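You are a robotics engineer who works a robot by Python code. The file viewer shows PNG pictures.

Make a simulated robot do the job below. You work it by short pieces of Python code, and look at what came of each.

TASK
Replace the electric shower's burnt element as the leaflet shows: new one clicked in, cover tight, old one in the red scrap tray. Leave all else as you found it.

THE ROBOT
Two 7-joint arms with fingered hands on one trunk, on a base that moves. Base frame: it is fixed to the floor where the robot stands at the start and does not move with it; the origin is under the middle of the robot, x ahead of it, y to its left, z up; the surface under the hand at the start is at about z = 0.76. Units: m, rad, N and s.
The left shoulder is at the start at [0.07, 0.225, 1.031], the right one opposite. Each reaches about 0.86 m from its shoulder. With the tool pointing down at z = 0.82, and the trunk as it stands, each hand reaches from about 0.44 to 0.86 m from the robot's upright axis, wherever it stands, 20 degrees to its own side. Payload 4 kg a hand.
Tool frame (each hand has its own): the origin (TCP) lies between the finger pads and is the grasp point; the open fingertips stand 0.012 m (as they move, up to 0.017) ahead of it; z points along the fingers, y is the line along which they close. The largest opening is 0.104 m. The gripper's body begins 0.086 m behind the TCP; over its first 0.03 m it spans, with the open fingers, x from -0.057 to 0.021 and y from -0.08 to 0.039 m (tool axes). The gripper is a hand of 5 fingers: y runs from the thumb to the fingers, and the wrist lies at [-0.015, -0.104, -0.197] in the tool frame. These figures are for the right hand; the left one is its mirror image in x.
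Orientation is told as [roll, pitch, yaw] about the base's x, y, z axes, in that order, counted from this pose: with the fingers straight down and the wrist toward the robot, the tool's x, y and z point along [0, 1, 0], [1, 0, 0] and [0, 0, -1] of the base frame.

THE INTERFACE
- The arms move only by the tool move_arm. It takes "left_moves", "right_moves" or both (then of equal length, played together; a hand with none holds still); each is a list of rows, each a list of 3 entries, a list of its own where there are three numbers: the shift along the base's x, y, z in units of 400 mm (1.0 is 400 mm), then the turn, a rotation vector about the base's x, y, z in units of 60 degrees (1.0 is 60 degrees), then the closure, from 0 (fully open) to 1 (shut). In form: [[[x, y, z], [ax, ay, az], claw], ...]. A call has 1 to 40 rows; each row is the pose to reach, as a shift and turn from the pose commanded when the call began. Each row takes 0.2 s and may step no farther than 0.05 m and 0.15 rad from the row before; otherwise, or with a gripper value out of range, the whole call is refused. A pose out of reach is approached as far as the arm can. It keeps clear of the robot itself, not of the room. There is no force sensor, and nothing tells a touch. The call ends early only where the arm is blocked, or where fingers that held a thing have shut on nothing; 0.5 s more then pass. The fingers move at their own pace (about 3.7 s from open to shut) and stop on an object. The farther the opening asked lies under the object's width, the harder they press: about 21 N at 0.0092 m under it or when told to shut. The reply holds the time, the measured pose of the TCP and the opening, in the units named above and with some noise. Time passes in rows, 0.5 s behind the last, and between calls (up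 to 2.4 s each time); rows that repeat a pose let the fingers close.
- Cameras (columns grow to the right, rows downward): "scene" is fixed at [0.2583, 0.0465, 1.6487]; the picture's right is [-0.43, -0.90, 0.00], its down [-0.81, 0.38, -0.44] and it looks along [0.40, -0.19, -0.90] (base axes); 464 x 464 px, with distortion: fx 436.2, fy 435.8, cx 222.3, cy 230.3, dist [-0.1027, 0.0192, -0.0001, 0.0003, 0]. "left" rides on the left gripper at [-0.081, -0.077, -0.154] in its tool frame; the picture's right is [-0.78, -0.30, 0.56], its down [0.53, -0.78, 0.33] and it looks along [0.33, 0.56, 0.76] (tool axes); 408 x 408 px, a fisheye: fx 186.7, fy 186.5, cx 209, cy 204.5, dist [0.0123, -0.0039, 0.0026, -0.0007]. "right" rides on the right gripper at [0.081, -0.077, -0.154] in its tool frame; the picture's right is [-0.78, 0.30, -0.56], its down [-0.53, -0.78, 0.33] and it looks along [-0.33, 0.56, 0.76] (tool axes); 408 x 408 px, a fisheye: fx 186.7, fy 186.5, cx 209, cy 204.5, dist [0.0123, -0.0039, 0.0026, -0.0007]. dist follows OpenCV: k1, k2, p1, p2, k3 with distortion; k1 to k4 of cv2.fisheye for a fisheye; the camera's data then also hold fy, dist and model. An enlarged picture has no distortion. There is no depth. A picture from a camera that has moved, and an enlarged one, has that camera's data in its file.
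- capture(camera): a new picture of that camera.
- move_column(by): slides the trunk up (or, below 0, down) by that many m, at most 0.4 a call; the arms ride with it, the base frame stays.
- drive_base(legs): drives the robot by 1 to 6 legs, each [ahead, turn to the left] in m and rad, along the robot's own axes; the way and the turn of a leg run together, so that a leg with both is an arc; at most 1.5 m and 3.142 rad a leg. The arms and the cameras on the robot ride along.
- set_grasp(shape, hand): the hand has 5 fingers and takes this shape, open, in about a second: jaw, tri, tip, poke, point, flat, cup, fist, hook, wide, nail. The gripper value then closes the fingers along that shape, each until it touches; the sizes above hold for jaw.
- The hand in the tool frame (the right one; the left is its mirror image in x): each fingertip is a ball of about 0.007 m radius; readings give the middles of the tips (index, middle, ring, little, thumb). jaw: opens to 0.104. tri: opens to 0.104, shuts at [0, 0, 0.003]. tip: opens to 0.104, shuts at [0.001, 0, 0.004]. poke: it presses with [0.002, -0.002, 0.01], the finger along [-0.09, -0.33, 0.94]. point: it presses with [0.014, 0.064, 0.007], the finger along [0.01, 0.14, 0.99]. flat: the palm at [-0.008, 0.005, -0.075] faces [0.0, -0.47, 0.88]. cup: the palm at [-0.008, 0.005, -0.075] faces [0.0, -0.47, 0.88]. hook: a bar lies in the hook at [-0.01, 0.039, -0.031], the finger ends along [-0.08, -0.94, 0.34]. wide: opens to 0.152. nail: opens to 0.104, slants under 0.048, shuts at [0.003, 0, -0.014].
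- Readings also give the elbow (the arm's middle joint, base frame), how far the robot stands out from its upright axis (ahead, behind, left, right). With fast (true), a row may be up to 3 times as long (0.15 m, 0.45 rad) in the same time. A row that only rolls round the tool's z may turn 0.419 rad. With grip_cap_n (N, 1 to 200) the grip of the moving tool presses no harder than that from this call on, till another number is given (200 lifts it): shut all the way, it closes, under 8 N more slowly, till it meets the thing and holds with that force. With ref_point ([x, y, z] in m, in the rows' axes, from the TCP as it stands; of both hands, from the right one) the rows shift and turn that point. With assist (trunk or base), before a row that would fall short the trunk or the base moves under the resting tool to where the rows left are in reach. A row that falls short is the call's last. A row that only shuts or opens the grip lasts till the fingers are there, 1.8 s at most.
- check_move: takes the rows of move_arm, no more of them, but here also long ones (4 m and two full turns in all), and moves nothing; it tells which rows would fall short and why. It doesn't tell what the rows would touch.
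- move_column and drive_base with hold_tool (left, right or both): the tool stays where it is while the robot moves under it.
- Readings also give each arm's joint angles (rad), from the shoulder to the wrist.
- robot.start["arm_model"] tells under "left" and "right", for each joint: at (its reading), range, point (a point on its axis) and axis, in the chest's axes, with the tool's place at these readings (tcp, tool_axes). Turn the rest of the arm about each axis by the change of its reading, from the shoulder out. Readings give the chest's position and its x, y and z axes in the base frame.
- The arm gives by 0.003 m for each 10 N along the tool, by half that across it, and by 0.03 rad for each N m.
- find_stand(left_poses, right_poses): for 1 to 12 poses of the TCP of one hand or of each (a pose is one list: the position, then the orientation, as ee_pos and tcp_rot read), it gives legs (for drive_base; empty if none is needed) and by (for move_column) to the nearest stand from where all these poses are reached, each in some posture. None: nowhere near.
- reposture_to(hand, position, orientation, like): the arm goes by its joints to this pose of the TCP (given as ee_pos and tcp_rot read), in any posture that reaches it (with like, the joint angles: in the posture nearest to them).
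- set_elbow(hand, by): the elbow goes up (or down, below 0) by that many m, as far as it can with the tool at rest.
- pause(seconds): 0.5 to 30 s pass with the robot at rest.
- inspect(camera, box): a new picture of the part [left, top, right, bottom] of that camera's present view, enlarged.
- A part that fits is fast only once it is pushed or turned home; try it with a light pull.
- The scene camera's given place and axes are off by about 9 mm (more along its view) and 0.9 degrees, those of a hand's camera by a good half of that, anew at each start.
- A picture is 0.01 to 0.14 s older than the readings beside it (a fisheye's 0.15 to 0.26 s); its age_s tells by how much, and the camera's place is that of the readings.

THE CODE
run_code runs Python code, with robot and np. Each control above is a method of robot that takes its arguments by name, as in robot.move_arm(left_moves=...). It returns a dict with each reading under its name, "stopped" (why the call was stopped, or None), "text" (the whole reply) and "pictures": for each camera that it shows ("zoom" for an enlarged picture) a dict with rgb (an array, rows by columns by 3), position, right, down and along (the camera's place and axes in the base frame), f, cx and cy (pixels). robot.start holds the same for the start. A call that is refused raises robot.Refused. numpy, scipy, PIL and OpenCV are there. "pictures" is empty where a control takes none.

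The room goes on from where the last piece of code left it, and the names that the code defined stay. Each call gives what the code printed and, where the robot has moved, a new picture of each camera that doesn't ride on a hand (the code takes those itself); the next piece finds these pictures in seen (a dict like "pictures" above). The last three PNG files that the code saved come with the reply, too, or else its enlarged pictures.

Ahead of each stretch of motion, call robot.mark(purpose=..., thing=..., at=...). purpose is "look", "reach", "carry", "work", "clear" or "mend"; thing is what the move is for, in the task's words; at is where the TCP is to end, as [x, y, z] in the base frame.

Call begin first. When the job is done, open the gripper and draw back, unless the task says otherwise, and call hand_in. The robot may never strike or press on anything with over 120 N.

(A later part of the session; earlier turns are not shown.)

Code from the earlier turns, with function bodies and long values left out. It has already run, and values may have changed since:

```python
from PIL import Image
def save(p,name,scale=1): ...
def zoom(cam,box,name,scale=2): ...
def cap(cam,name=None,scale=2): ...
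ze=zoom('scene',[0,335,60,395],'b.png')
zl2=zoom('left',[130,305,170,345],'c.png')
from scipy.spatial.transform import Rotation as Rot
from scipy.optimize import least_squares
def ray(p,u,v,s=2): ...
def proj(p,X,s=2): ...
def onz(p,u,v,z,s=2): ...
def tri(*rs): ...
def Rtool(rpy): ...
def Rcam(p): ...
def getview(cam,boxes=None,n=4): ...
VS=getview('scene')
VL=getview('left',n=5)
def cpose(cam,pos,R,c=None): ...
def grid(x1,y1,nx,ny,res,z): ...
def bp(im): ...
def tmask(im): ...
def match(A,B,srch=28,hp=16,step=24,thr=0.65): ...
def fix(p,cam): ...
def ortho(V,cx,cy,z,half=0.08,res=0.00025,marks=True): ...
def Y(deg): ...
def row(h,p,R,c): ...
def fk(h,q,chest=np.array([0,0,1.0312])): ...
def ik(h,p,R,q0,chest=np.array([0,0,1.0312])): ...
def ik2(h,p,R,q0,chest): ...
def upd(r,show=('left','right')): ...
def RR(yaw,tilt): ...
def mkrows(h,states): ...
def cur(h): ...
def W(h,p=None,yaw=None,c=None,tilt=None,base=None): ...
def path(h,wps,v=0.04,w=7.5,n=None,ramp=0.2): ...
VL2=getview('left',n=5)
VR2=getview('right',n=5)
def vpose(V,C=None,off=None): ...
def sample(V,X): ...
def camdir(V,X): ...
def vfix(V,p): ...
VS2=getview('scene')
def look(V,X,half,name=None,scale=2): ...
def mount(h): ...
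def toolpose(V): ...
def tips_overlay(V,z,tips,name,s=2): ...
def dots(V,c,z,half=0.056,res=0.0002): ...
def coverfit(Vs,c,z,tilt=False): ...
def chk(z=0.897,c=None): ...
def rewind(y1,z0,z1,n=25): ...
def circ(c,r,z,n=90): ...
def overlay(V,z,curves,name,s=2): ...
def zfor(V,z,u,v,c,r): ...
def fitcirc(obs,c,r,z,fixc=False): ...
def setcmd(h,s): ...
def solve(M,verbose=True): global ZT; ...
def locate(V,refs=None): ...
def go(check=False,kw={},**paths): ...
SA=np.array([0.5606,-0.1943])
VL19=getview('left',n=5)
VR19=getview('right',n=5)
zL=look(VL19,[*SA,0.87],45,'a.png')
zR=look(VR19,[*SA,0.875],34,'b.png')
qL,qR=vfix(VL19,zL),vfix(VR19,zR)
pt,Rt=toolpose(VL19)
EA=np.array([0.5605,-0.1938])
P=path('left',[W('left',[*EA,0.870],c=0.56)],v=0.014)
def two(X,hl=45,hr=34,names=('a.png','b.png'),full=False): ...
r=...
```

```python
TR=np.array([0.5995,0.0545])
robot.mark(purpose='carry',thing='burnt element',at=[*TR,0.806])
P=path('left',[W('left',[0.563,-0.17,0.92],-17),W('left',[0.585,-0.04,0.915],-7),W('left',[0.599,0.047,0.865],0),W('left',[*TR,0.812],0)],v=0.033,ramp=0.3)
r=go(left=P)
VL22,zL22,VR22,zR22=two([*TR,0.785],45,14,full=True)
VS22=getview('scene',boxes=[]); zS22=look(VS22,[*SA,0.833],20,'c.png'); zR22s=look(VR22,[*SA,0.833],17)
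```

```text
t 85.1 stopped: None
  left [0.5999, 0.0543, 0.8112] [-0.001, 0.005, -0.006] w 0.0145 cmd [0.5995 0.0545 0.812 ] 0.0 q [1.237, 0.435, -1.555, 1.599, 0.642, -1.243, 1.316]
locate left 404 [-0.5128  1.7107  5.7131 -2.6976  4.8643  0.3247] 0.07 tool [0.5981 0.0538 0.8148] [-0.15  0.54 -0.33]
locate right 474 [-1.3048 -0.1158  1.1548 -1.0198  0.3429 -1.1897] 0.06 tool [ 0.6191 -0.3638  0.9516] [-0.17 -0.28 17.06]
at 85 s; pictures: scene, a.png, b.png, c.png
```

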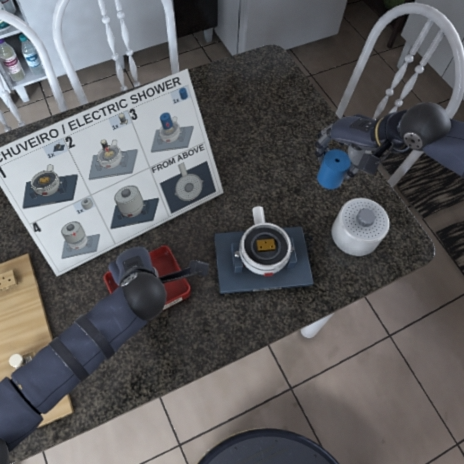

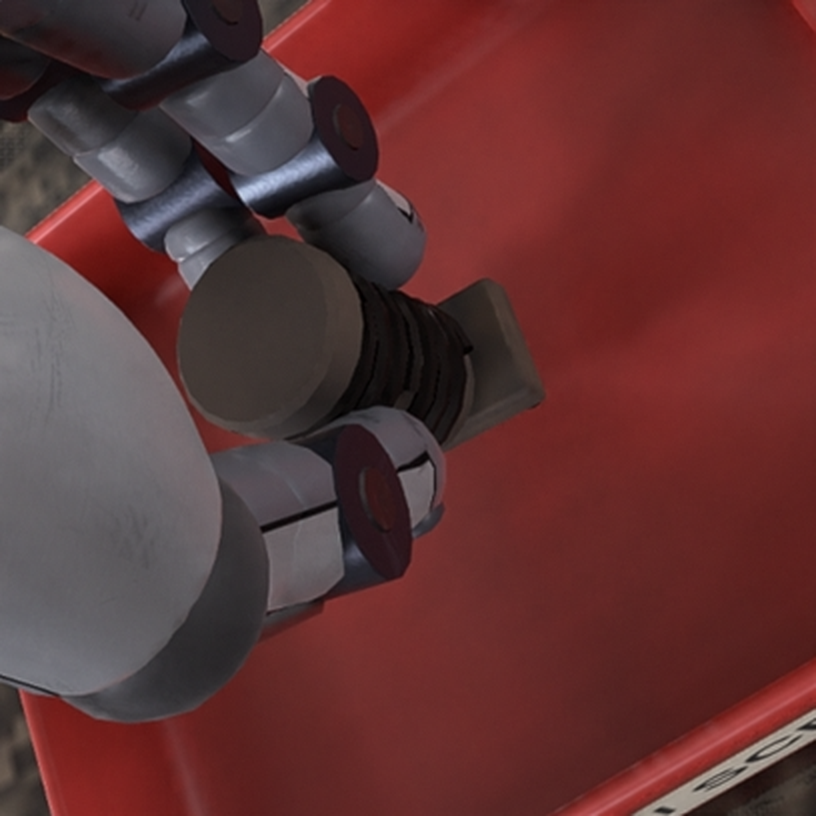

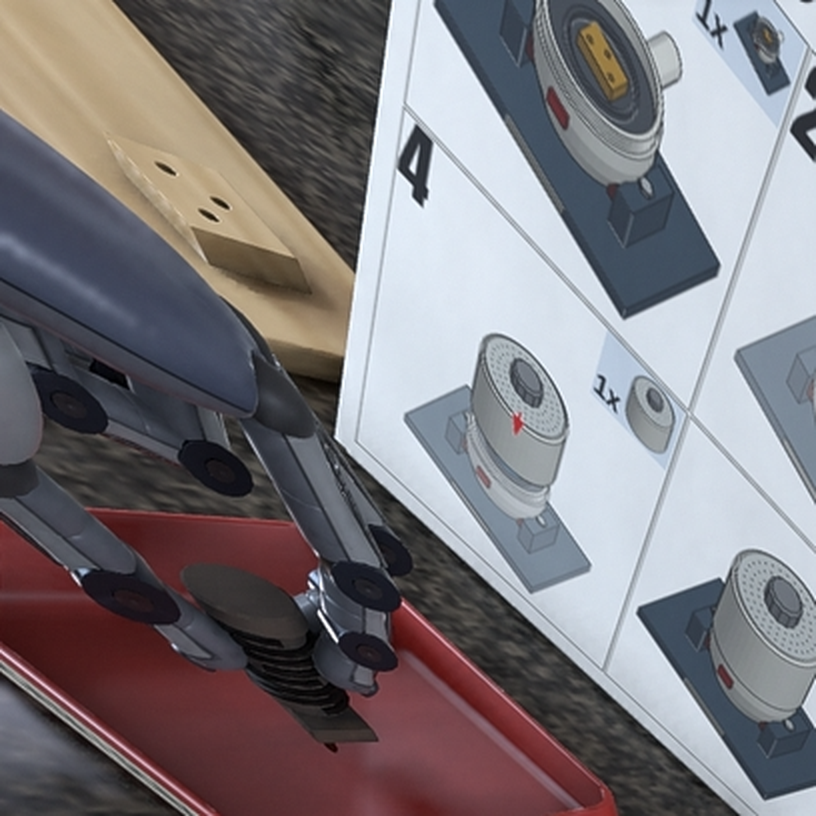

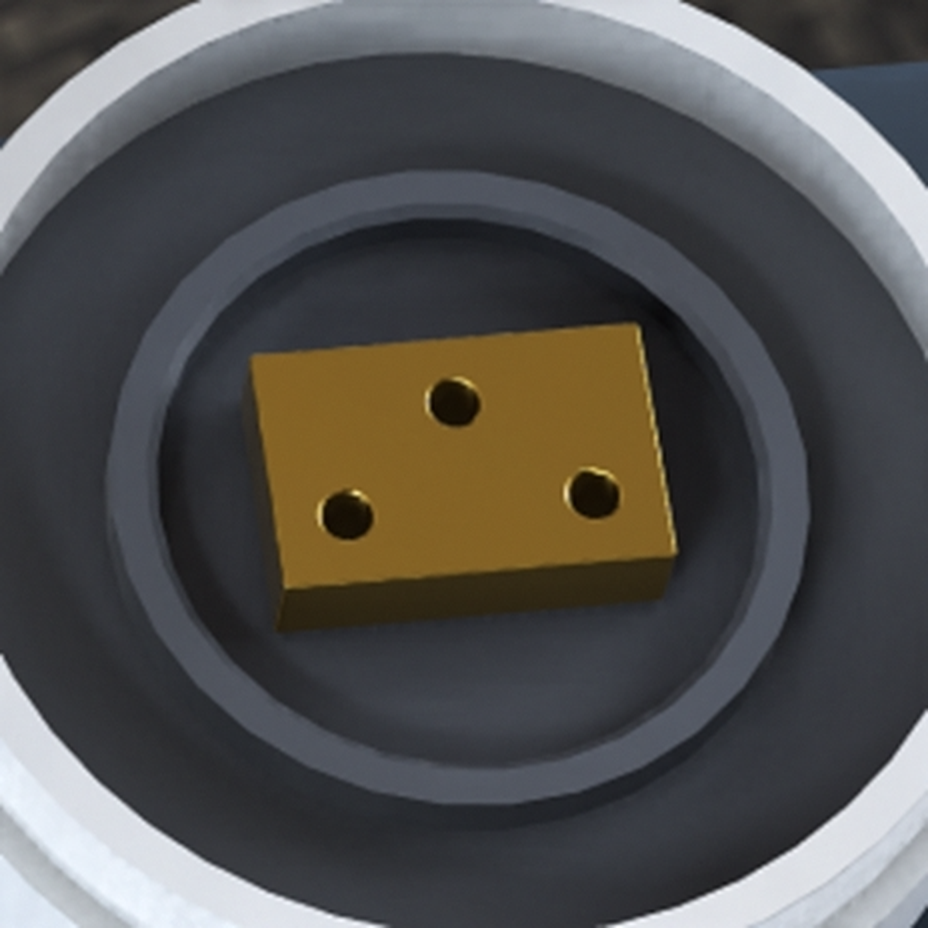

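```python
VL23,zL23,VR23,zR23=two([*TR,0.785],45,8,full=True)
zR23s=look(VR23,[*SA,0.833],17,'c.png')
q=vfix(VS22,zS22)
H=[onz(q,*p,0.833) for p in ((346,514),(592,492),(453,401))]; C=[onz(q,*p,0.833) for p in ((285,587),(677,553),(639,323),(251,356))]
print(np.array(H),np.array(C),np.mean(C,0))
def yawof(a,b): return np.degrees(np.arctan2(*(a-b)[1::-1]))-90
print(yawof(H[0],H[1]),yawof(C[0],C[1]),yawof(C[3],C[2]))
print((np.array(H)-np.mean(C,0))@Y(-18.5).as_matrix(), (np.array(C)-np.mean(C,0))@Y(-18.5).as_matrix())
```

```text
locate left 405 [-0.5225  1.7146  5.7083 -2.701   4.8418  0.3289] 0.069 tool [0.5981 0.0538 0.8148] [-0.15  0.53 -0.33]
locate right 476 [-1.306  -0.1025  1.1569 -1.0527  0.339  -1.1777] 0.06 tool [ 0.6191 -0.3638  0.9516] [-0.17 -0.28 17.06]
[[ 0.5599 -0.1828  0.833 ]
 [ 0.5532 -0.2035  0.833 ]
 [ 0.566  -0.1963  0.833 ]] [[ 0.5558 -0.1748  0.833 ]
 [ 0.5449 -0.2077  0.833 ]
 [ 0.5662 -0.2148  0.833 ]
 [ 0.577  -0.182   0.833 ]] [ 0.561  -0.1948  0.833 ]
-18.07203504280372 -18.264010872013642 -18.280935639418274
[[-0.0048  0.0111  0.    ]
 [-0.0047 -0.0107  0.    ]
 [ 0.0052  0.0002  0.    ]] [[-0.0113  0.0173  0.    ]
 [-0.0111 -0.0173  0.    ]
 [ 0.0113 -0.0173  0.    ]
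 [ 0.0111  0.0173  0.    ]]
at 85 s; pictures: a.png, b.png, c.png
```

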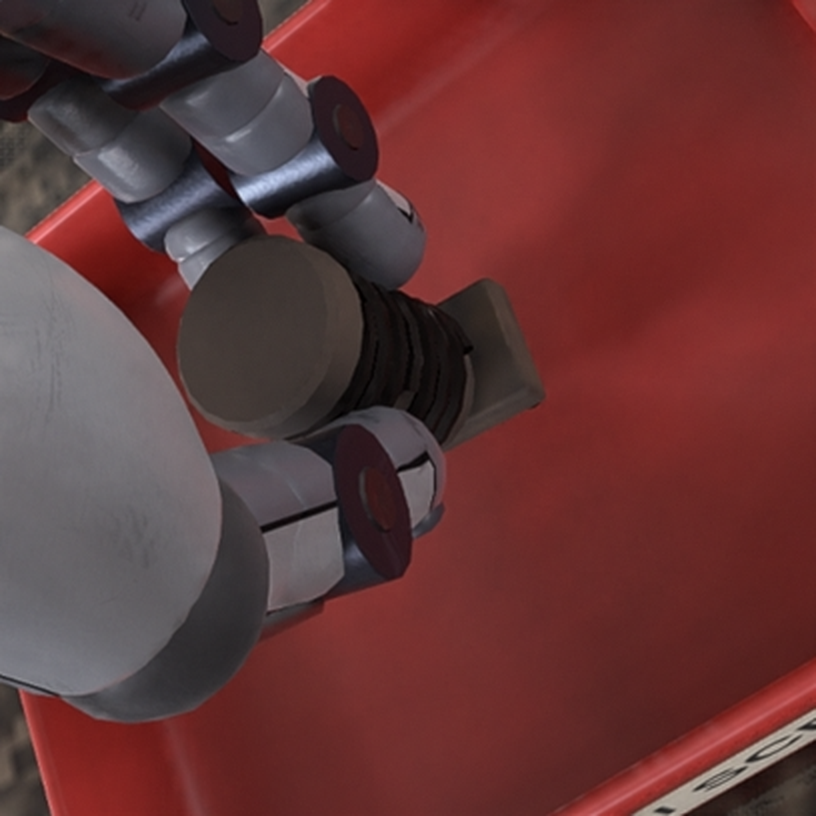

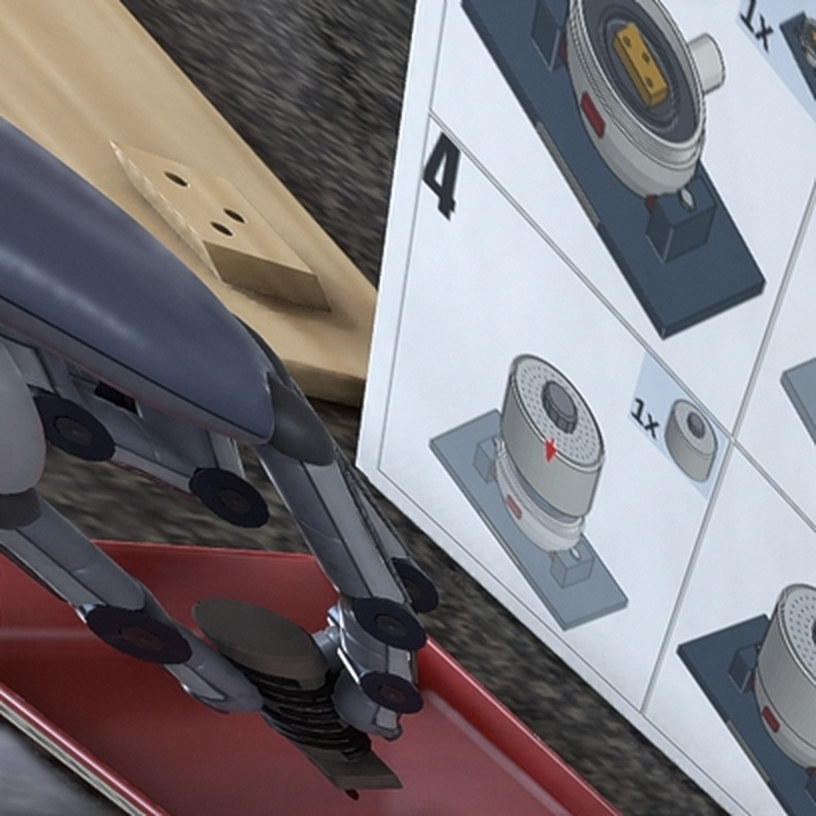

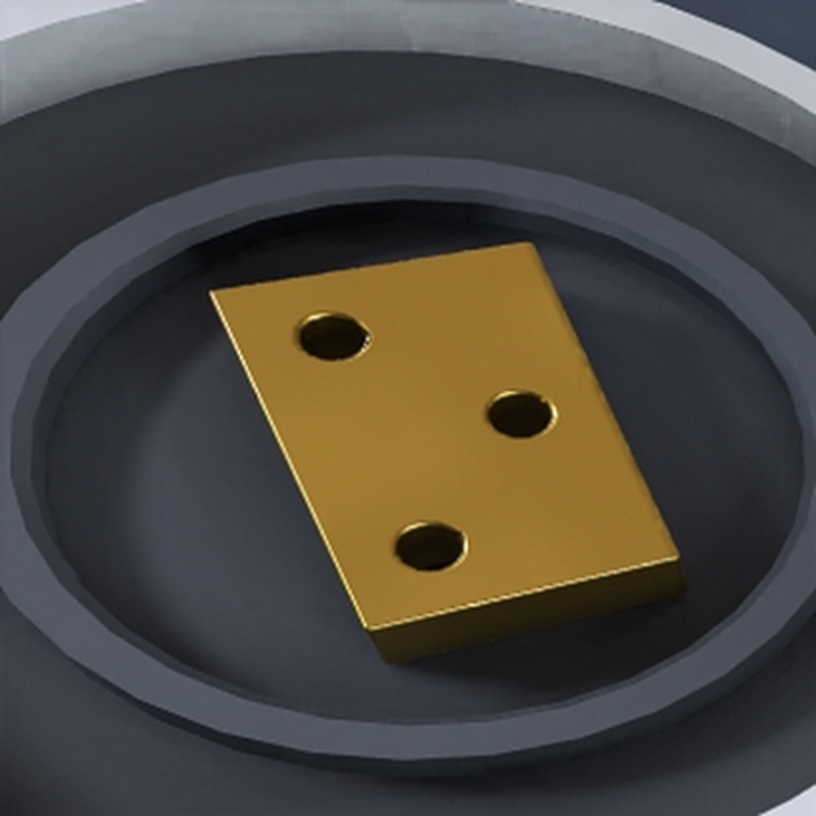

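```python
qq=vfix(VR23,zR23s); q=vfix(VS22,zS22)
SH=[tri(ray(q,*a),ray(qq,*b)) for a,b in (((346,514),(333,336)),((592,492),(430,546)),((453,401),(521,413)),((285,587),(210,291)),((677,553),(367,629)),((639,323),(678,557)),((251,356),(528,242)))]
for s in SH: print(s)
o,d=ray(vfix(VR23,zR23),356,797); print('pin tip',o+d*(0.0435-o[1])/d[1])
robot.mark(purpose='carry',thing='burnt element',at=[*TR,0.803])
r=go(left=np.array([W('left',[*TR,z]) for z in (0.8075,0.8045,0.803)]))
robot.mark(purpose='clear',thing='burnt element',at=[*TR,0.803])
r=go(left=np.array([W('left',c=0.55)]))
VL24,zL24,VR24,zR24=two([*TR,0.785],45,14)
```

```text
(array([ 0.5596, -0.1825,  0.8341]), [0.0001, 0.0001])
(array([ 0.5528, -0.2032,  0.8341]), [0.0, 0.0])
(array([ 0.5656, -0.196 ,  0.8341]), [0.0001, 0.0001])
(array([ 0.5555, -0.1745,  0.8341]), [0.0001, 0.0001])
(array([ 0.5447, -0.2073,  0.8341]), [0.0001, 0.0001])
(array([ 0.5659, -0.2145,  0.8341]), [0.0001, 0.0001])
(array([ 0.5767, -0.1816,  0.8341]), [0.0001, 0.0001])
pin tip [0.5936 0.0435 0.7703]
t 86.1 stopped: None
  left [0.6004, 0.0549, 0.8024] [0.001, 0.005, -0.004] w 0.0145 cmd [0.5995 0.0545 0.803 ] 0.0 q [1.223, 0.433, -1.559, 1.587, 0.628, -1.229, 1.318]
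t 87.8 stopped: None
  left [0.6004, 0.0549, 0.8022] [0.001, 0.003, -0.004] w 0.0461 cmd [0.5995 0.0545 0.803 ] 0.0 q [1.223, 0.433, -1.559, 1.585, 0.628, -1.229, 1.318]
at 88 s; pictures: scene, a.png, b.png
```

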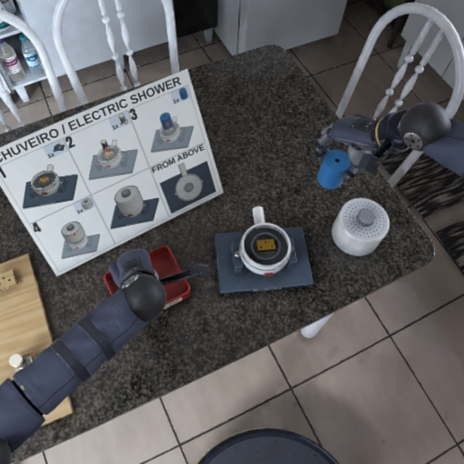

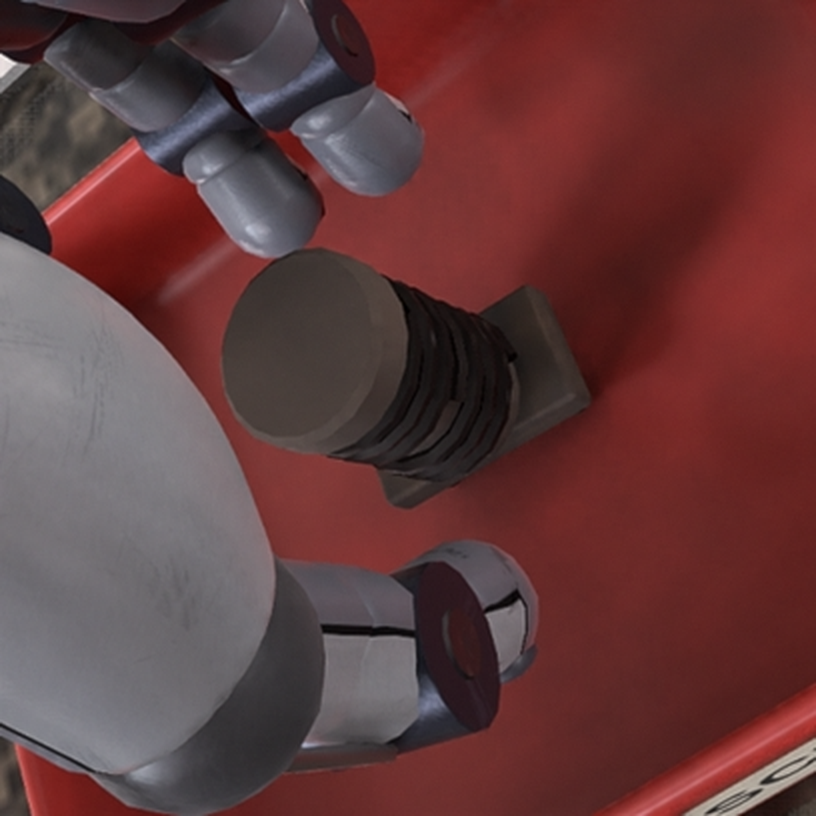

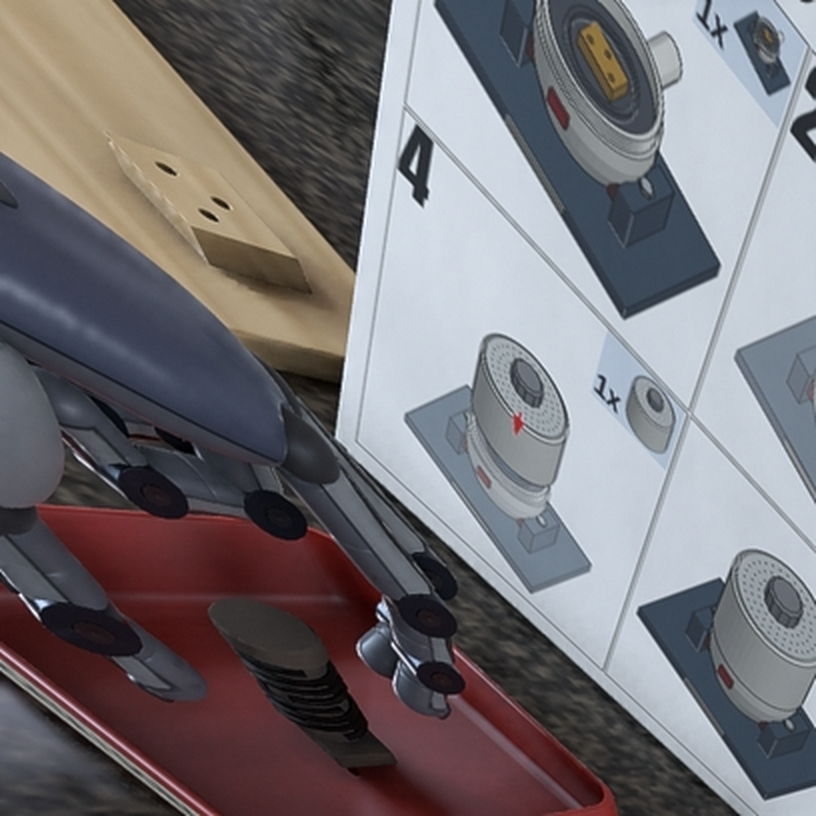

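```python
NE=np.array([0.5385,0.3302])
robot.mark(purpose='reach',thing='new element',at=[*NE,0.842])
P=path('left',[W('left',[0.5993,0.056,0.845],0,0.52),W('left',[0.57,0.19,0.885],0,0.5),W('left',[0.5395,0.322,0.866],0,0.5),W('left',[*NE,0.845],0,0.5)],v=0.033,ramp=0.35)
P=np.vstack([P,W('left',[*NE,0.842],base=P[-1])])
r=go(left=P)
VL25=getview('left',n=5); locate(VL25); zL=look(VL25,[*NE,0.81],45,'a.png')
VS25=getview('scene',boxes=[]); zS=look(VS25,[*NE,0.81],30,'b.png')
Image.fromarray(np.vstack([np.hstack([ortho(V,*NE,z,0.04,0.0002) for V in (VS,VL,VL25)]) for z in (0.822,0.779)])).save('c.png')
```

```text
t 91.8 stopped: None
  left [0.5391, 0.3298, 0.8412] [0.001, 0.005, -0.006] w 0.0516 cmd [0.5385 0.3302 0.842 ] 0.0 q [1.22, 1.222, -1.506, 1.916, 0.853, -0.913, 0.932]
locate left 147 [-0.4761 -3.516   3.5721 -2.9573  1.3381 -0.1251] 0.053 tool [0.5378 0.3265 0.8445] [-0.08  0.41 -0.34]
at 92 s; pictures: scene, a.png, b.png, c.png
```

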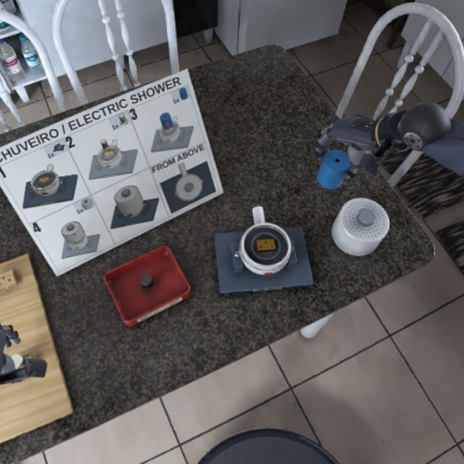

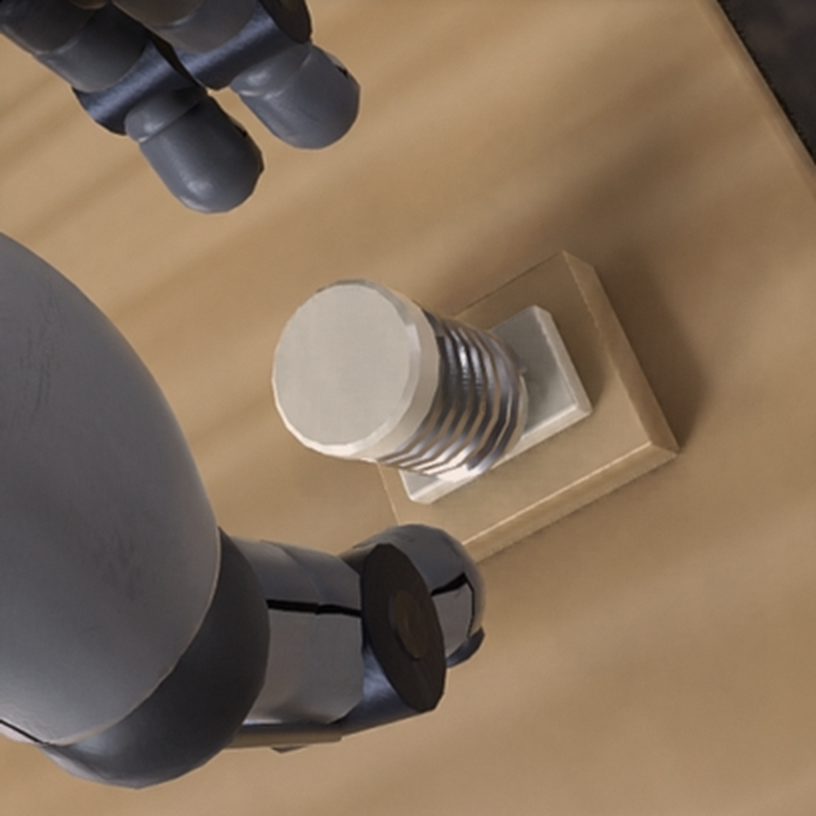

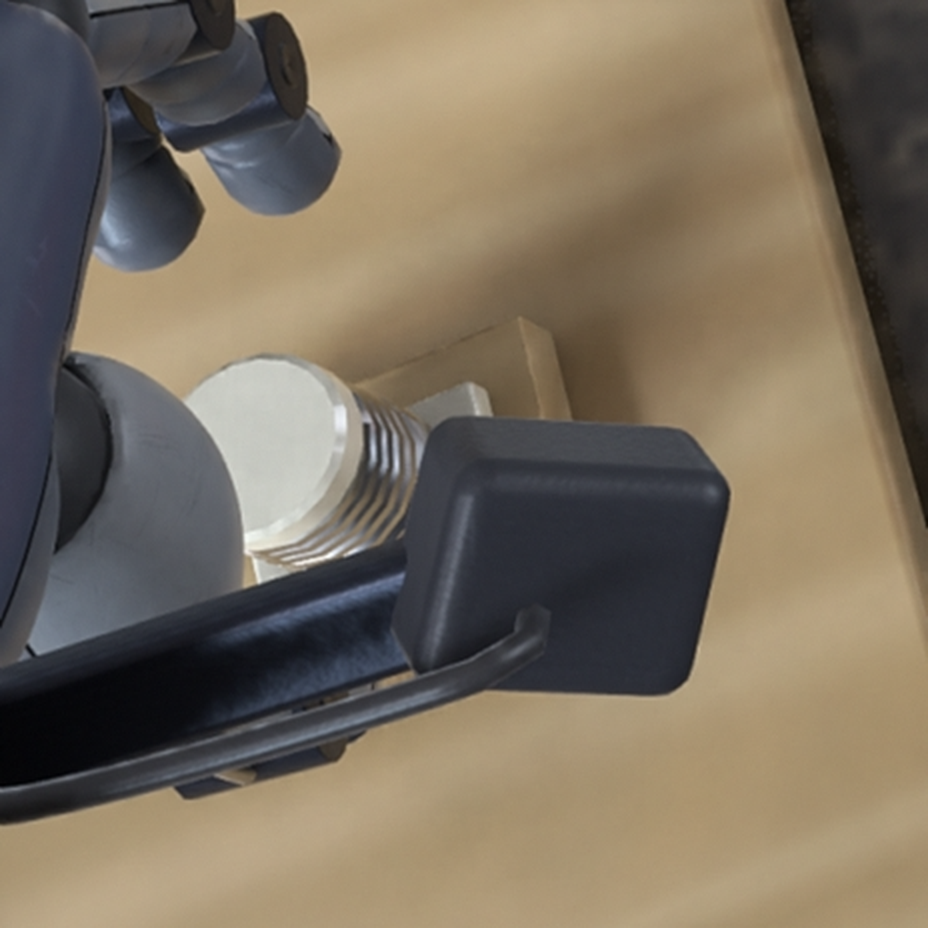

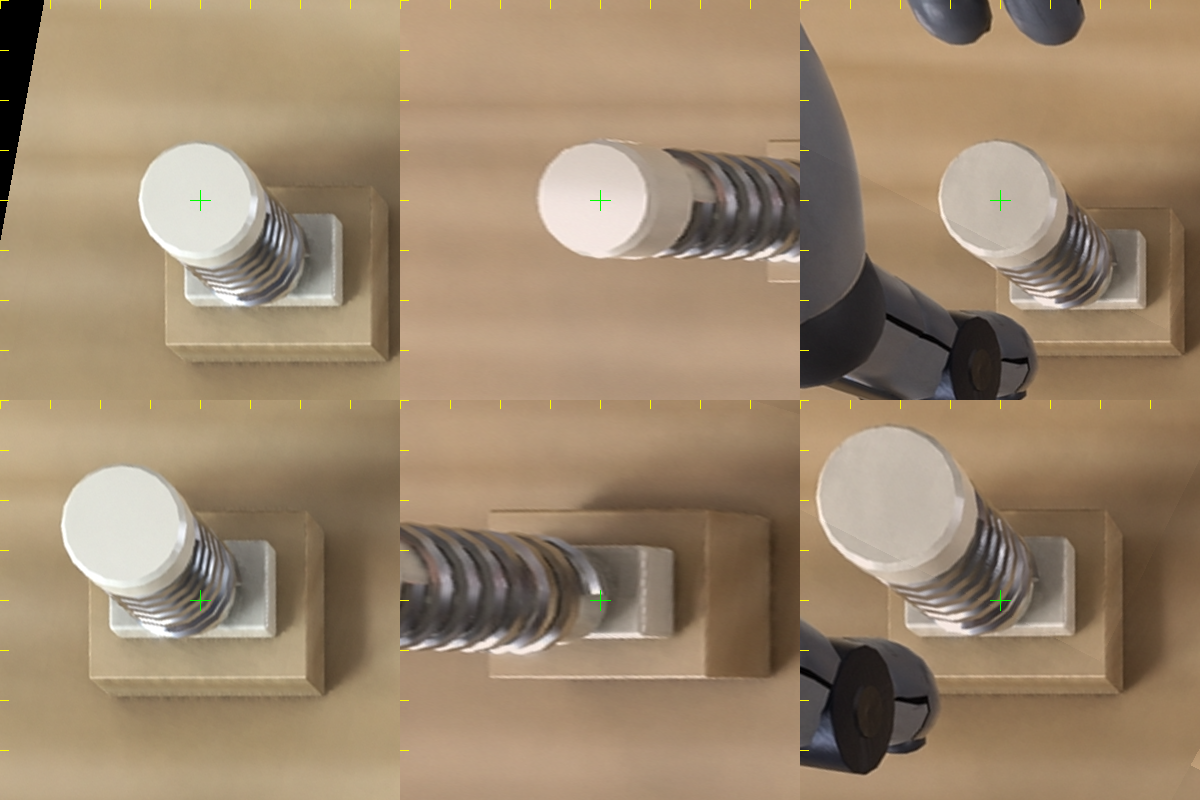

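```python
qL,qS=vfix(VL25,zL),vfix(VS25,zS); pt,Rt=toolpose(VL25)
for n,a,b,t in (('index',(313,102),(275,152),[-0.01,0.0319,0.0106]),('middle',(216,166),(141,210),[0.006,0.0305,0.0087])):
    zt=pt[2]-0.0095
    print(n,onz(qL,*a,zt),onz(qS,*b,zt),tri(ray(qL,*a),ray(qS,*b)),pt+Rt@t)
print(P[-4:,:3])
VR25=getview('right',boxes=[]); VR25['off']=VR23['off']+np.r_[VR23['pos']-VR25['pos'],0,0,0]; zR=look(VR25,[*NE,0.82],12,'a.png')
```

```text
index [0.5684 0.3153 0.835 ] [0.5699 0.3159 0.835 ] (array([0.5719, 0.3175, 0.8299]), [0.0, 0.0]) [0.5696 0.3163 0.8337]
middle [0.5687 0.3326 0.835 ] [0.5694 0.3329 0.835 ] (array([0.5702, 0.3337, 0.8329]), [0.0001, 0.0001]) [0.5683 0.3323 0.8356]
[[0.5392 0.3244 0.8631]
 [0.5387 0.3283 0.8521]
 [0.5385 0.3302 0.845 ]
 [0.5385 0.3302 0.842 ]]
at 92 s; pictures: a.png
```

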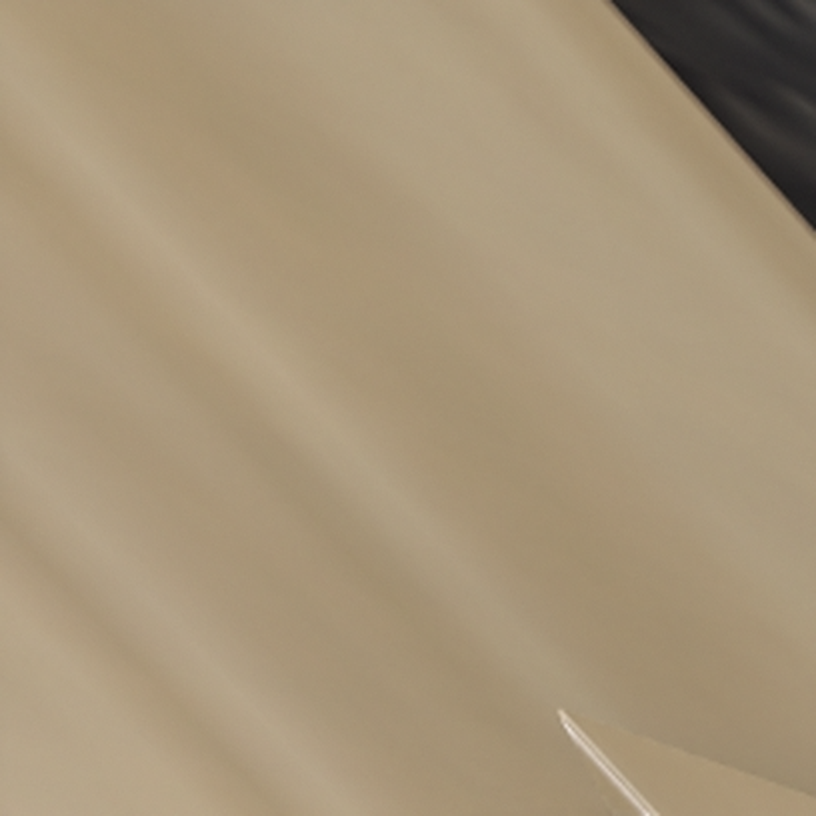

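```python
NG=np.array([0.5393,0.3358])
robot.mark(purpose='reach',thing='new element',at=[*NG,0.814])
P=path('left',[W('left',[*NG,0.828],c=0.54),W('left',[*NG,0.814],c=0.56)],v=0.012); r=go(left=np.vstack([P,W('left',c=1,base=P[-1])])); print(r['left_fingertips'])
VL26=getview('left',boxes=[]); zL26=robot.inspect(camera='left',box=[175,200,265,290])['pictures']['zoom']; save(zL26,'a.png')
if 0.01<r['left_width']<0.028:
    robot.mark(purpose='carry',thing='new element',at=[*NG,0.84])
    r=go(left=np.array([W('left',[*NG,z]) for z in (0.816,0.820,0.826,0.834,0.84)])); print(r['left_fingertips'])
VL27=getview('left',boxes=[]); zL27=robot.inspect(camera='left',box=[175,200,265,290])['pictures']['zoom']; save(zL27,'b.png')
VS27=getview('scene',boxes=[]); zS=look(VS27,[*NE,0.81],30,'c.png')
```

```text
t 94.5 stopped: None
  left [0.5387, 0.3361, 0.8128] [-0.001, 0.003, -0.004] w 0.0121 cmd [0.5393 0.3358 0.814 ] 0.0 q [1.164, 1.208, -1.52, 1.873, 0.799, -0.852, 0.953]
[[-0.0103, 0.012, 0.0055], [0.0107, 0.0134, 0.0036], [0.0249, -0.0064, -0.06], [0.0357, -0.0065, -0.066], [-0.0001, -0.0168, 0.0026]]
t 95.9 stopped: None
  left [0.5405, 0.3362, 0.8401] [-0.001, 0.003, -0.004] w 0.0115 cmd [0.5393 0.3358 0.84  ] 0.0 q [1.203, 1.23, -1.492, 1.906, 0.859, -0.901, 0.913]
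[[-0.011, 0.0109, 0.0041], [0.0107, 0.0134, 0.0036], [0.0256, -0.0055, -0.0656], [0.0367, -0.0049, -0.0707], [0.0007, -0.0174, 0.0028]]
at 96 s; pictures: scene, a.png, b.png, c.png
```

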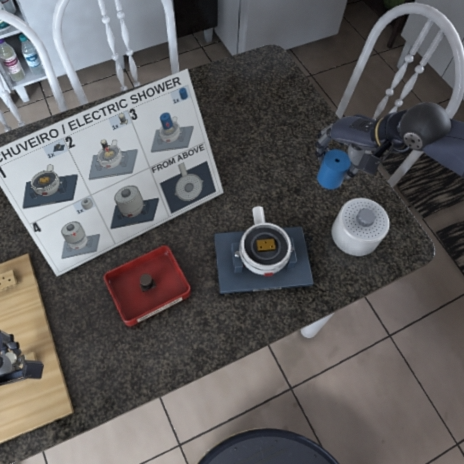

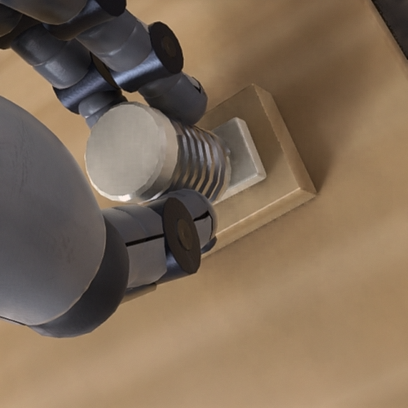

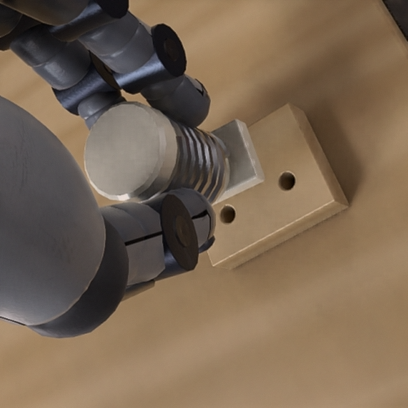

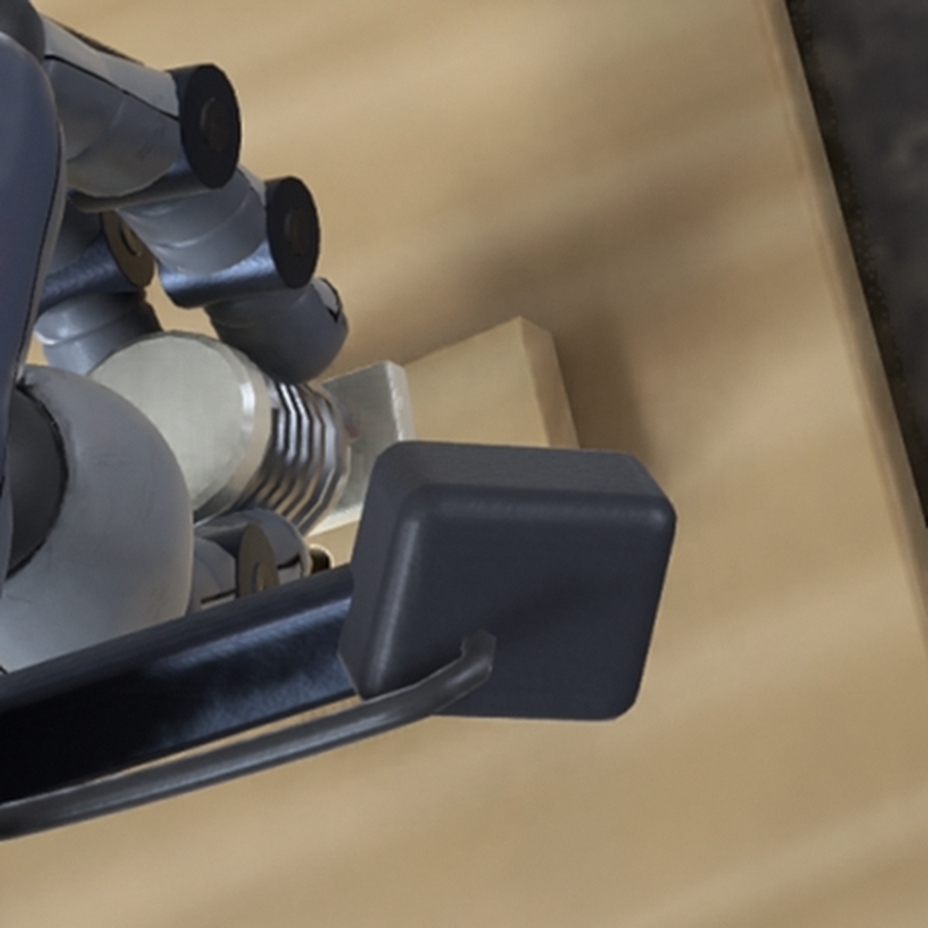

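```python
robot.mark(purpose='carry',thing='new element',at=[*EA,0.886])
P=path('left',[W('left',[0.541,0.30,0.875],-1),W('left',[0.552,0.04,0.925],-10),W('left',[0.560,-0.175,0.92],-17.8),W('left',[*EA,0.890],-18.3)],v=0.036,ramp=0.3)
P=np.vstack([P,W('left',[*EA,0.8868],base=P[-1]),W('left',[*EA,0.886],base=P[-1])])
r=go(left=P); print(r['left_fingertips'])
VL28,zL28,VR28,zR28=two([*EA,0.862],32,22,full=True)
```

```text
t 100.9 stopped: None
  left [0.5599, -0.1945, 0.885] [0.004, 0.0, -0.318] w 0.0116 cmd [ 0.5605 -0.1938  0.886 ] -18.3 q [1.379, -0.159, -1.541, 1.22, 0.787, -1.265, 1.154]
[[-0.0091, 0.0125, 0.0042], [0.0086, 0.013, 0.0042], [0.0256, -0.0055, -0.0656], [0.0367, -0.0049, -0.0707], [0.0001, -0.0171, 0.0031]]
locate left 626 [ 1.2619  1.3177  1.6753 -0.7274  1.7217 -1.6467] 0.063 tool [ 0.5612 -0.1934  0.886 ] [  0.07   0.14 -18.24]
locate right 430 [-1.3311 -0.205   1.1023 -1.0757  0.3368 -1.2715] 0.06 tool [ 0.6191 -0.3642  0.9517] [-0.16 -0.28 17.06]
at 101 s; pictures: scene, a.png, b.png
```

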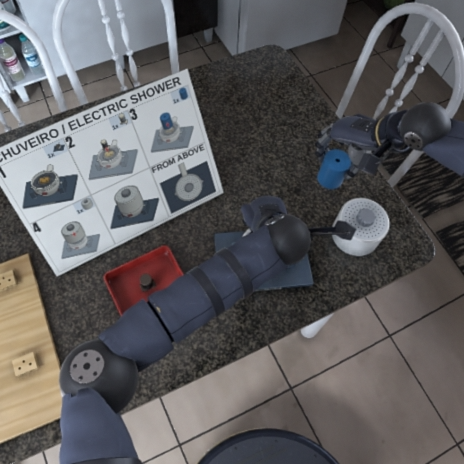

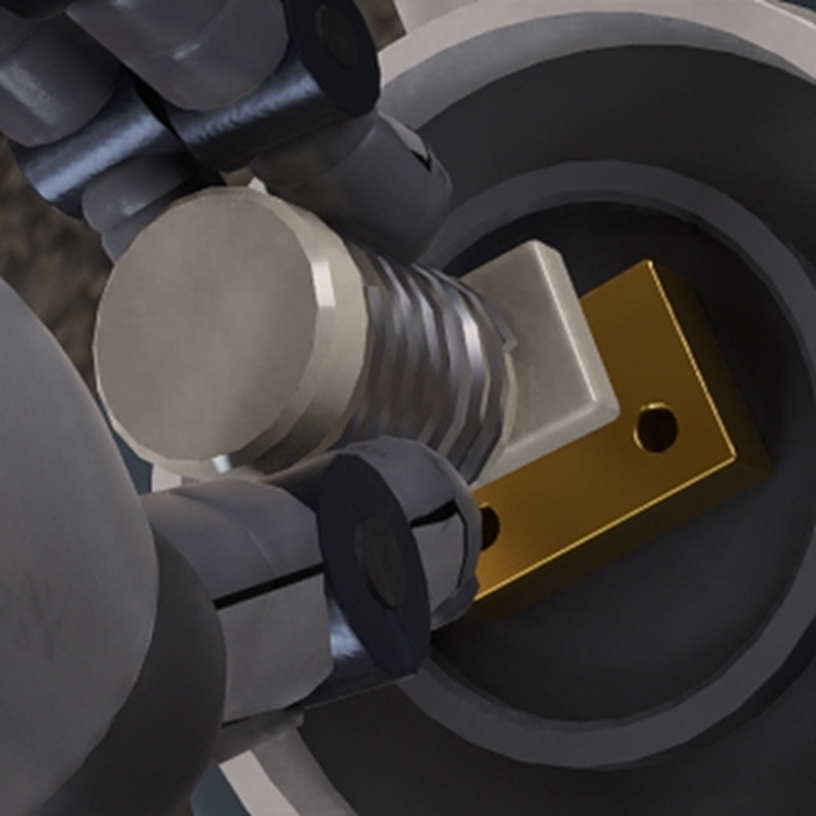

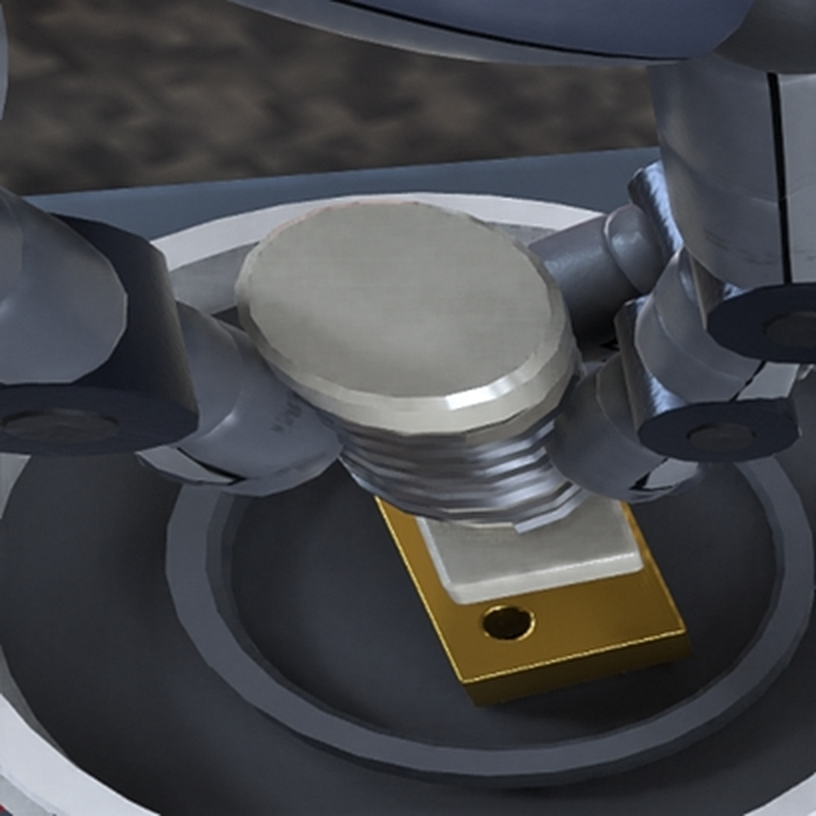

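```python
RS=Y(-18.25).as_matrix()
qL,qR=vfix(VL28,zL28),vfix(VR28,zR28)
F={}
for n,a,b in (('sNR',(735,457),(462,682)),('sFR',(650,261),(685,631)),('hNR',(655,427),(507,622)),('top',(208,324),(401,300)),('NRt',(597,405),(451,588)),('NRb',(619,413),(459,604)),('FRt',(532,243),(638,553)),('FRb',(557,252),(643,569))):
    F[n]=tri(ray(qL,*a),ray(qR,*b))
SC=np.mean([F['sNR'][0]-RS@[-0.0112,-0.0173,0],F['sFR'][0]-RS@[0.0112,-0.0173,0],F['hNR'][0]-RS@[-0.0049,-0.0109,0]],0); print(SC)
for n in F: print(n,((F[n][0]-SC)@RS*1000).round(2),F[n][1])
print('near edge',(onz(qL,505,453,F['NRt'][0][2])-SC)@RS*1000,(onz(qR,421,522,F['NRt'][0][2])-SC)@RS*1000)
print('in holder')
q1,q2,q3=vfix(VL25,VL25['tiles'][-1]),vfix(VS,ze),vfix(VL,zl2)
G_={}
for n,a,b,c in (('hNR',(654,443),(577,490),(635,406)),('hFR',(563,251),(522,259),(611,168)),('top',(342,365),(250,388),(302,400)),('NRt',(577,405),(499,446),(577,364)),('NRb',(593,413),(515,454),(599,358)),('FRt',(533,306),(471,326),(563,240)),('FRb',(550,313),(488,333),(589,233))):
    G_[n]=tri(ray(q1,*a),ray(q2,*b),ray(q3,*c))
hNL=tri(ray(q2,250,628),ray(q3,463,474))[0]; HC=(hNL+G_['hFR'][0])/2; print(HC,yawof(hNL,G_['hNR'][0]))
for n in G_: print(n,((G_[n][0]-HC)*1000).round(2),G_[n][1])
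```

```text
[ 0.5608 -0.1941  0.8337]
sNR [-11.21 -17.24   0.06] [0.0001, 0.0001]
sFR [ 11.21 -17.19  -0.68] [0.0, 0.0]
hNR [ -4.9  -11.07   0.62] [0.0, 0.0]
top [-1.49 -0.39 60.7 ] [0.0001, 0.0001]
NRt [ -8.03 -13.99  20.97] [0.0, 0.0]
NRb [ -8.05 -14.15  16.62] [0.0001, 0.0001]
FRt [  9.14 -14.33  21.04] [0.0002, 0.0002]
FRb [  9.13 -14.65  16.61] [0.0001, 0.0001]
near edge [-7.6633 -3.7138 20.9699] [-7.9711 -5.3012 20.9699]
in holder
[0.5397 0.3307 0.7786] -0.14141038549865925
hNR [-16.59 -21.82   0.5 ] [0.0002, 0.0001, 0.0002]
hFR [ 16.48 -21.76   0.29] [0.0001, 0.0001, 0.0001]
top [-1.03 -0.04 44.07] [0.0001, 0.0002, 0.0001]
NRt [ -8.27 -15.22   5.6 ] [0.0002, 0.0002, 0.0001]
NRb [ -8.69 -15.45   1.13] [0.0001, 0.0002, 0.0002]
FRt [  8.64 -15.33   6.02] [0.0001, 0.0002, 0.0001]
FRb [  8.57 -15.58   0.74] [0.0001, 0.0002, 0.0002]
at 101 s; pictures: none, as the robot has not moved
```

```python
MODEL={n:(G_[n][0]-HC) for n in ('top','NRt','NRb','FRt','FRb')}
def elpose(F,SC):
    A=np.array([MODEL[n] for n in MODEL]); B=np.array([(F[n][0]-SC)@RS for n in MODEL])
    f=lambda x:((Rot.from_rotvec(x[3:]).apply(A)+x[:3]-B)*[1,1,0.5]).ravel()*1000
    s=least_squares(f,np.zeros(6)); R=Rot.from_rotvec(s.x[3:])
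    print('base',(s.x[:3]*1000).round(2),'rot',np.degrees(s.x[3:]).round(2),'tips',((R.apply([[-.005,.011,-.008],[-.005,-.011,-.008],[.005,0,-.008]])+s.x[:3]-[[-.005,.011,0],[-.005,-.011,0],[.005,0,0]])*1000).round(2).tolist(),'res',np.abs(s.fun).max().round(2)); return s.x
x=elpose(F,SC)
tl=RS@np.radians([-2.05,1.7,0]); p1=np.array([*EA,0.880])+RS@[0.0002,0.0001,0]
robot.mark(purpose='carry',thing='new element',at=p1.tolist())
P=path('left',[W('left',p1,-17.3,tilt=tl)],n=3,ramp=0.5); P=np.vstack([P[:-1],0.25*P[-2]+0.75*P[-1],P[-1]])
r=go(left=P)
VL29,zL29,VR29,zR29=two([*EA,0.858],32,22,full=True)
```

```text
base [ 0.79  1.23 16.15] rot [ 2.13 -1.56 -0.87] tips [[1.18, 1.6, 8.44], [0.85, 1.62, 7.61], [1.01, 1.45, 8.29]] res 0.39
t 102.0 stopped: None
  left [0.5609, -0.1942, 0.8785] [-0.037, 0.033, -0.305] w 0.0116 cmd [ 0.5607 -0.1938  0.88  ] -17.3 q [1.36, -0.155, -1.522, 1.196, 0.812, -1.248, 1.145]
locate left 602 [-0.0871  1.7023  0.4164 -0.5768 -3.0231  0.1376] 0.063 tool [ 0.5613 -0.193   0.8799] [ -2.01   1.72 -17.44]
locate right 440 [-1.3355 -0.0595  1.1085 -1.1976  0.3656 -1.2081] 0.064 tool [ 0.6191 -0.3641  0.9517] [-0.17 -0.27 17.06]
at 102 s; pictures: scene, a.png, b.png
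```

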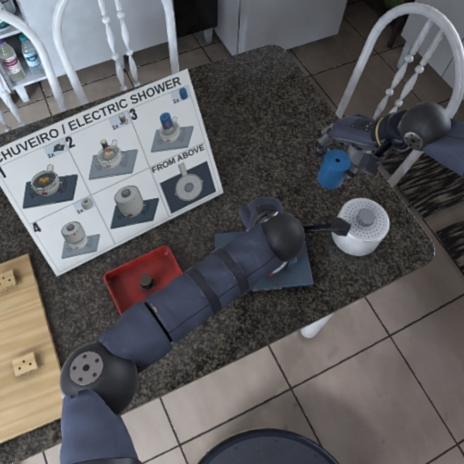

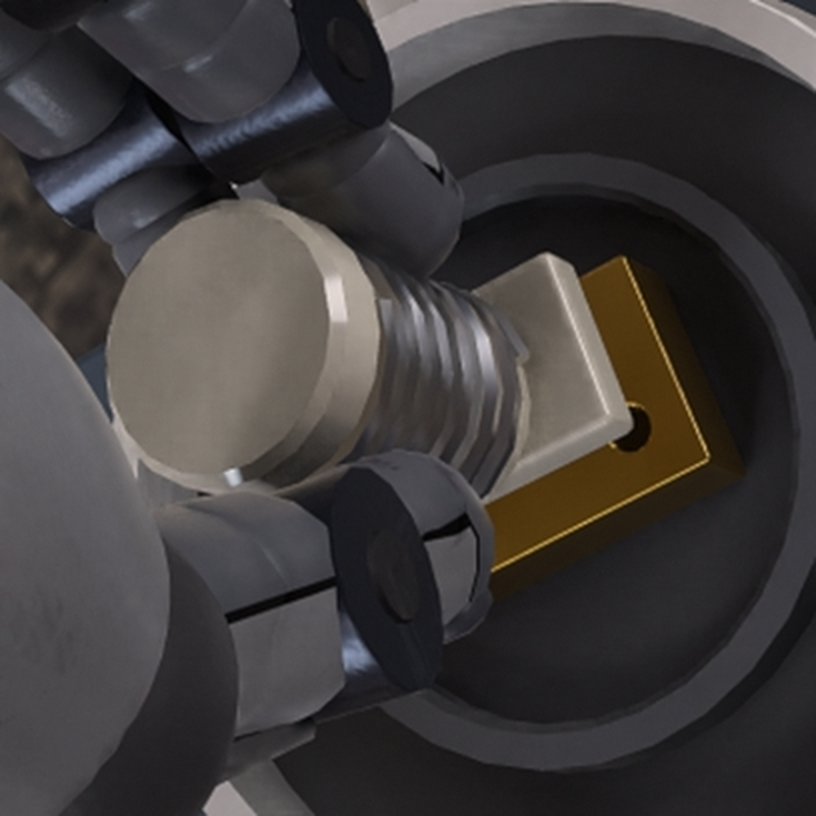

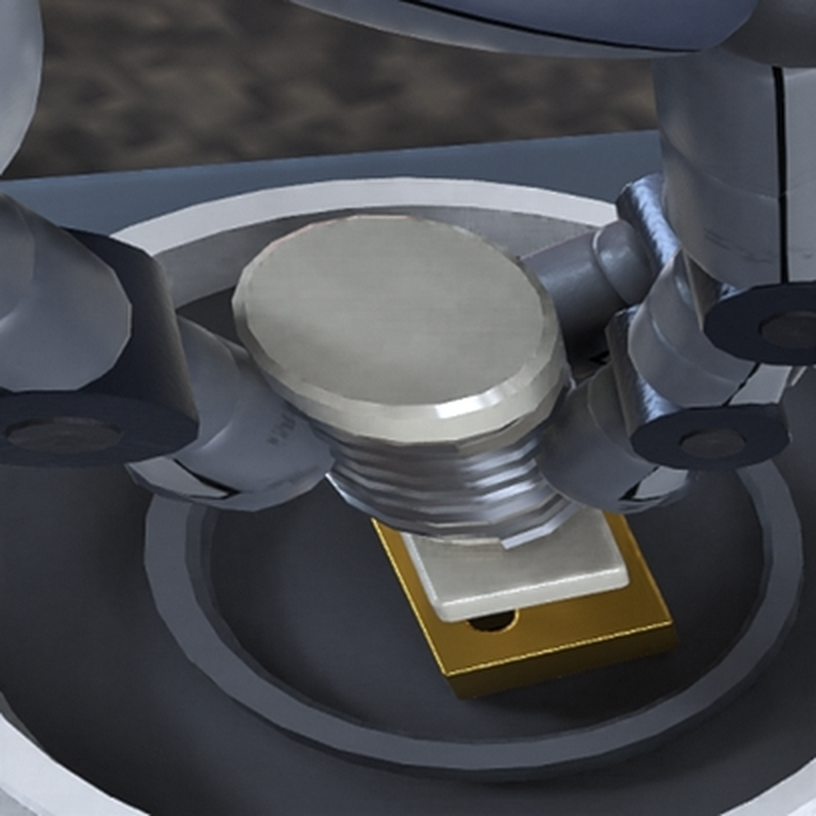

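```python
def meas(VLx,zLx,VRx,zRx,pts):
    qL,qR=vfix(VLx,zLx),vfix(VRx,zRx); F={n:tri(ray(qL,*a),ray(qR,*b)) for n,a,b in pts}
    SC=np.mean([F['sNR'][0]-RS@[-0.0112,-0.0173,0],F['sFR'][0]-RS@[0.0112,-0.0173,0]],0); print(SC)
    for n in F: print(n,((F[n][0]-SC)@RS*1000).round(2),F[n][1])
    return elpose(F,SC)
x=meas(VL29,zL29,VR29,zR29,(('sNR',(708,458),(446,674)),('sFR',(624,257),(672,623)),('top',(220,338),(394,311)),('NRt',(611,419),(436,606)),('NRb',(633,427),(444,622)),('FRt',(546,256),(623,570)),('FRb',(571,265),(629,585))))
```

```text
[ 0.561  -0.194   0.8331]
sNR [-11.21 -17.31   0.39] [0.0001, 0.0001]
sFR [ 11.21 -17.29  -0.39] [0.0001, 0.0001]
top [-1.59  0.06 55.39] [0.0001, 0.0001]
NRt [ -9.04 -15.2   16.43] [0.0001, 0.0001]
NRb [ -9.09 -15.38  11.86] [0.0002, 0.0002]
FRt [  8.19 -15.3   15.83] [0.0003, 0.0003]
FRb [  8.29 -15.53  11.02] [0.0001, 0.0001]
base [-0.52  0.06 10.6 ] rot [0.04 0.01 0.13] tips [[-0.55, 0.06, 2.61], [-0.5, 0.06, 2.59], [-0.53, 0.08, 2.6]] res 0.39
at 102 s; pictures: none, as the robot has not moved
```

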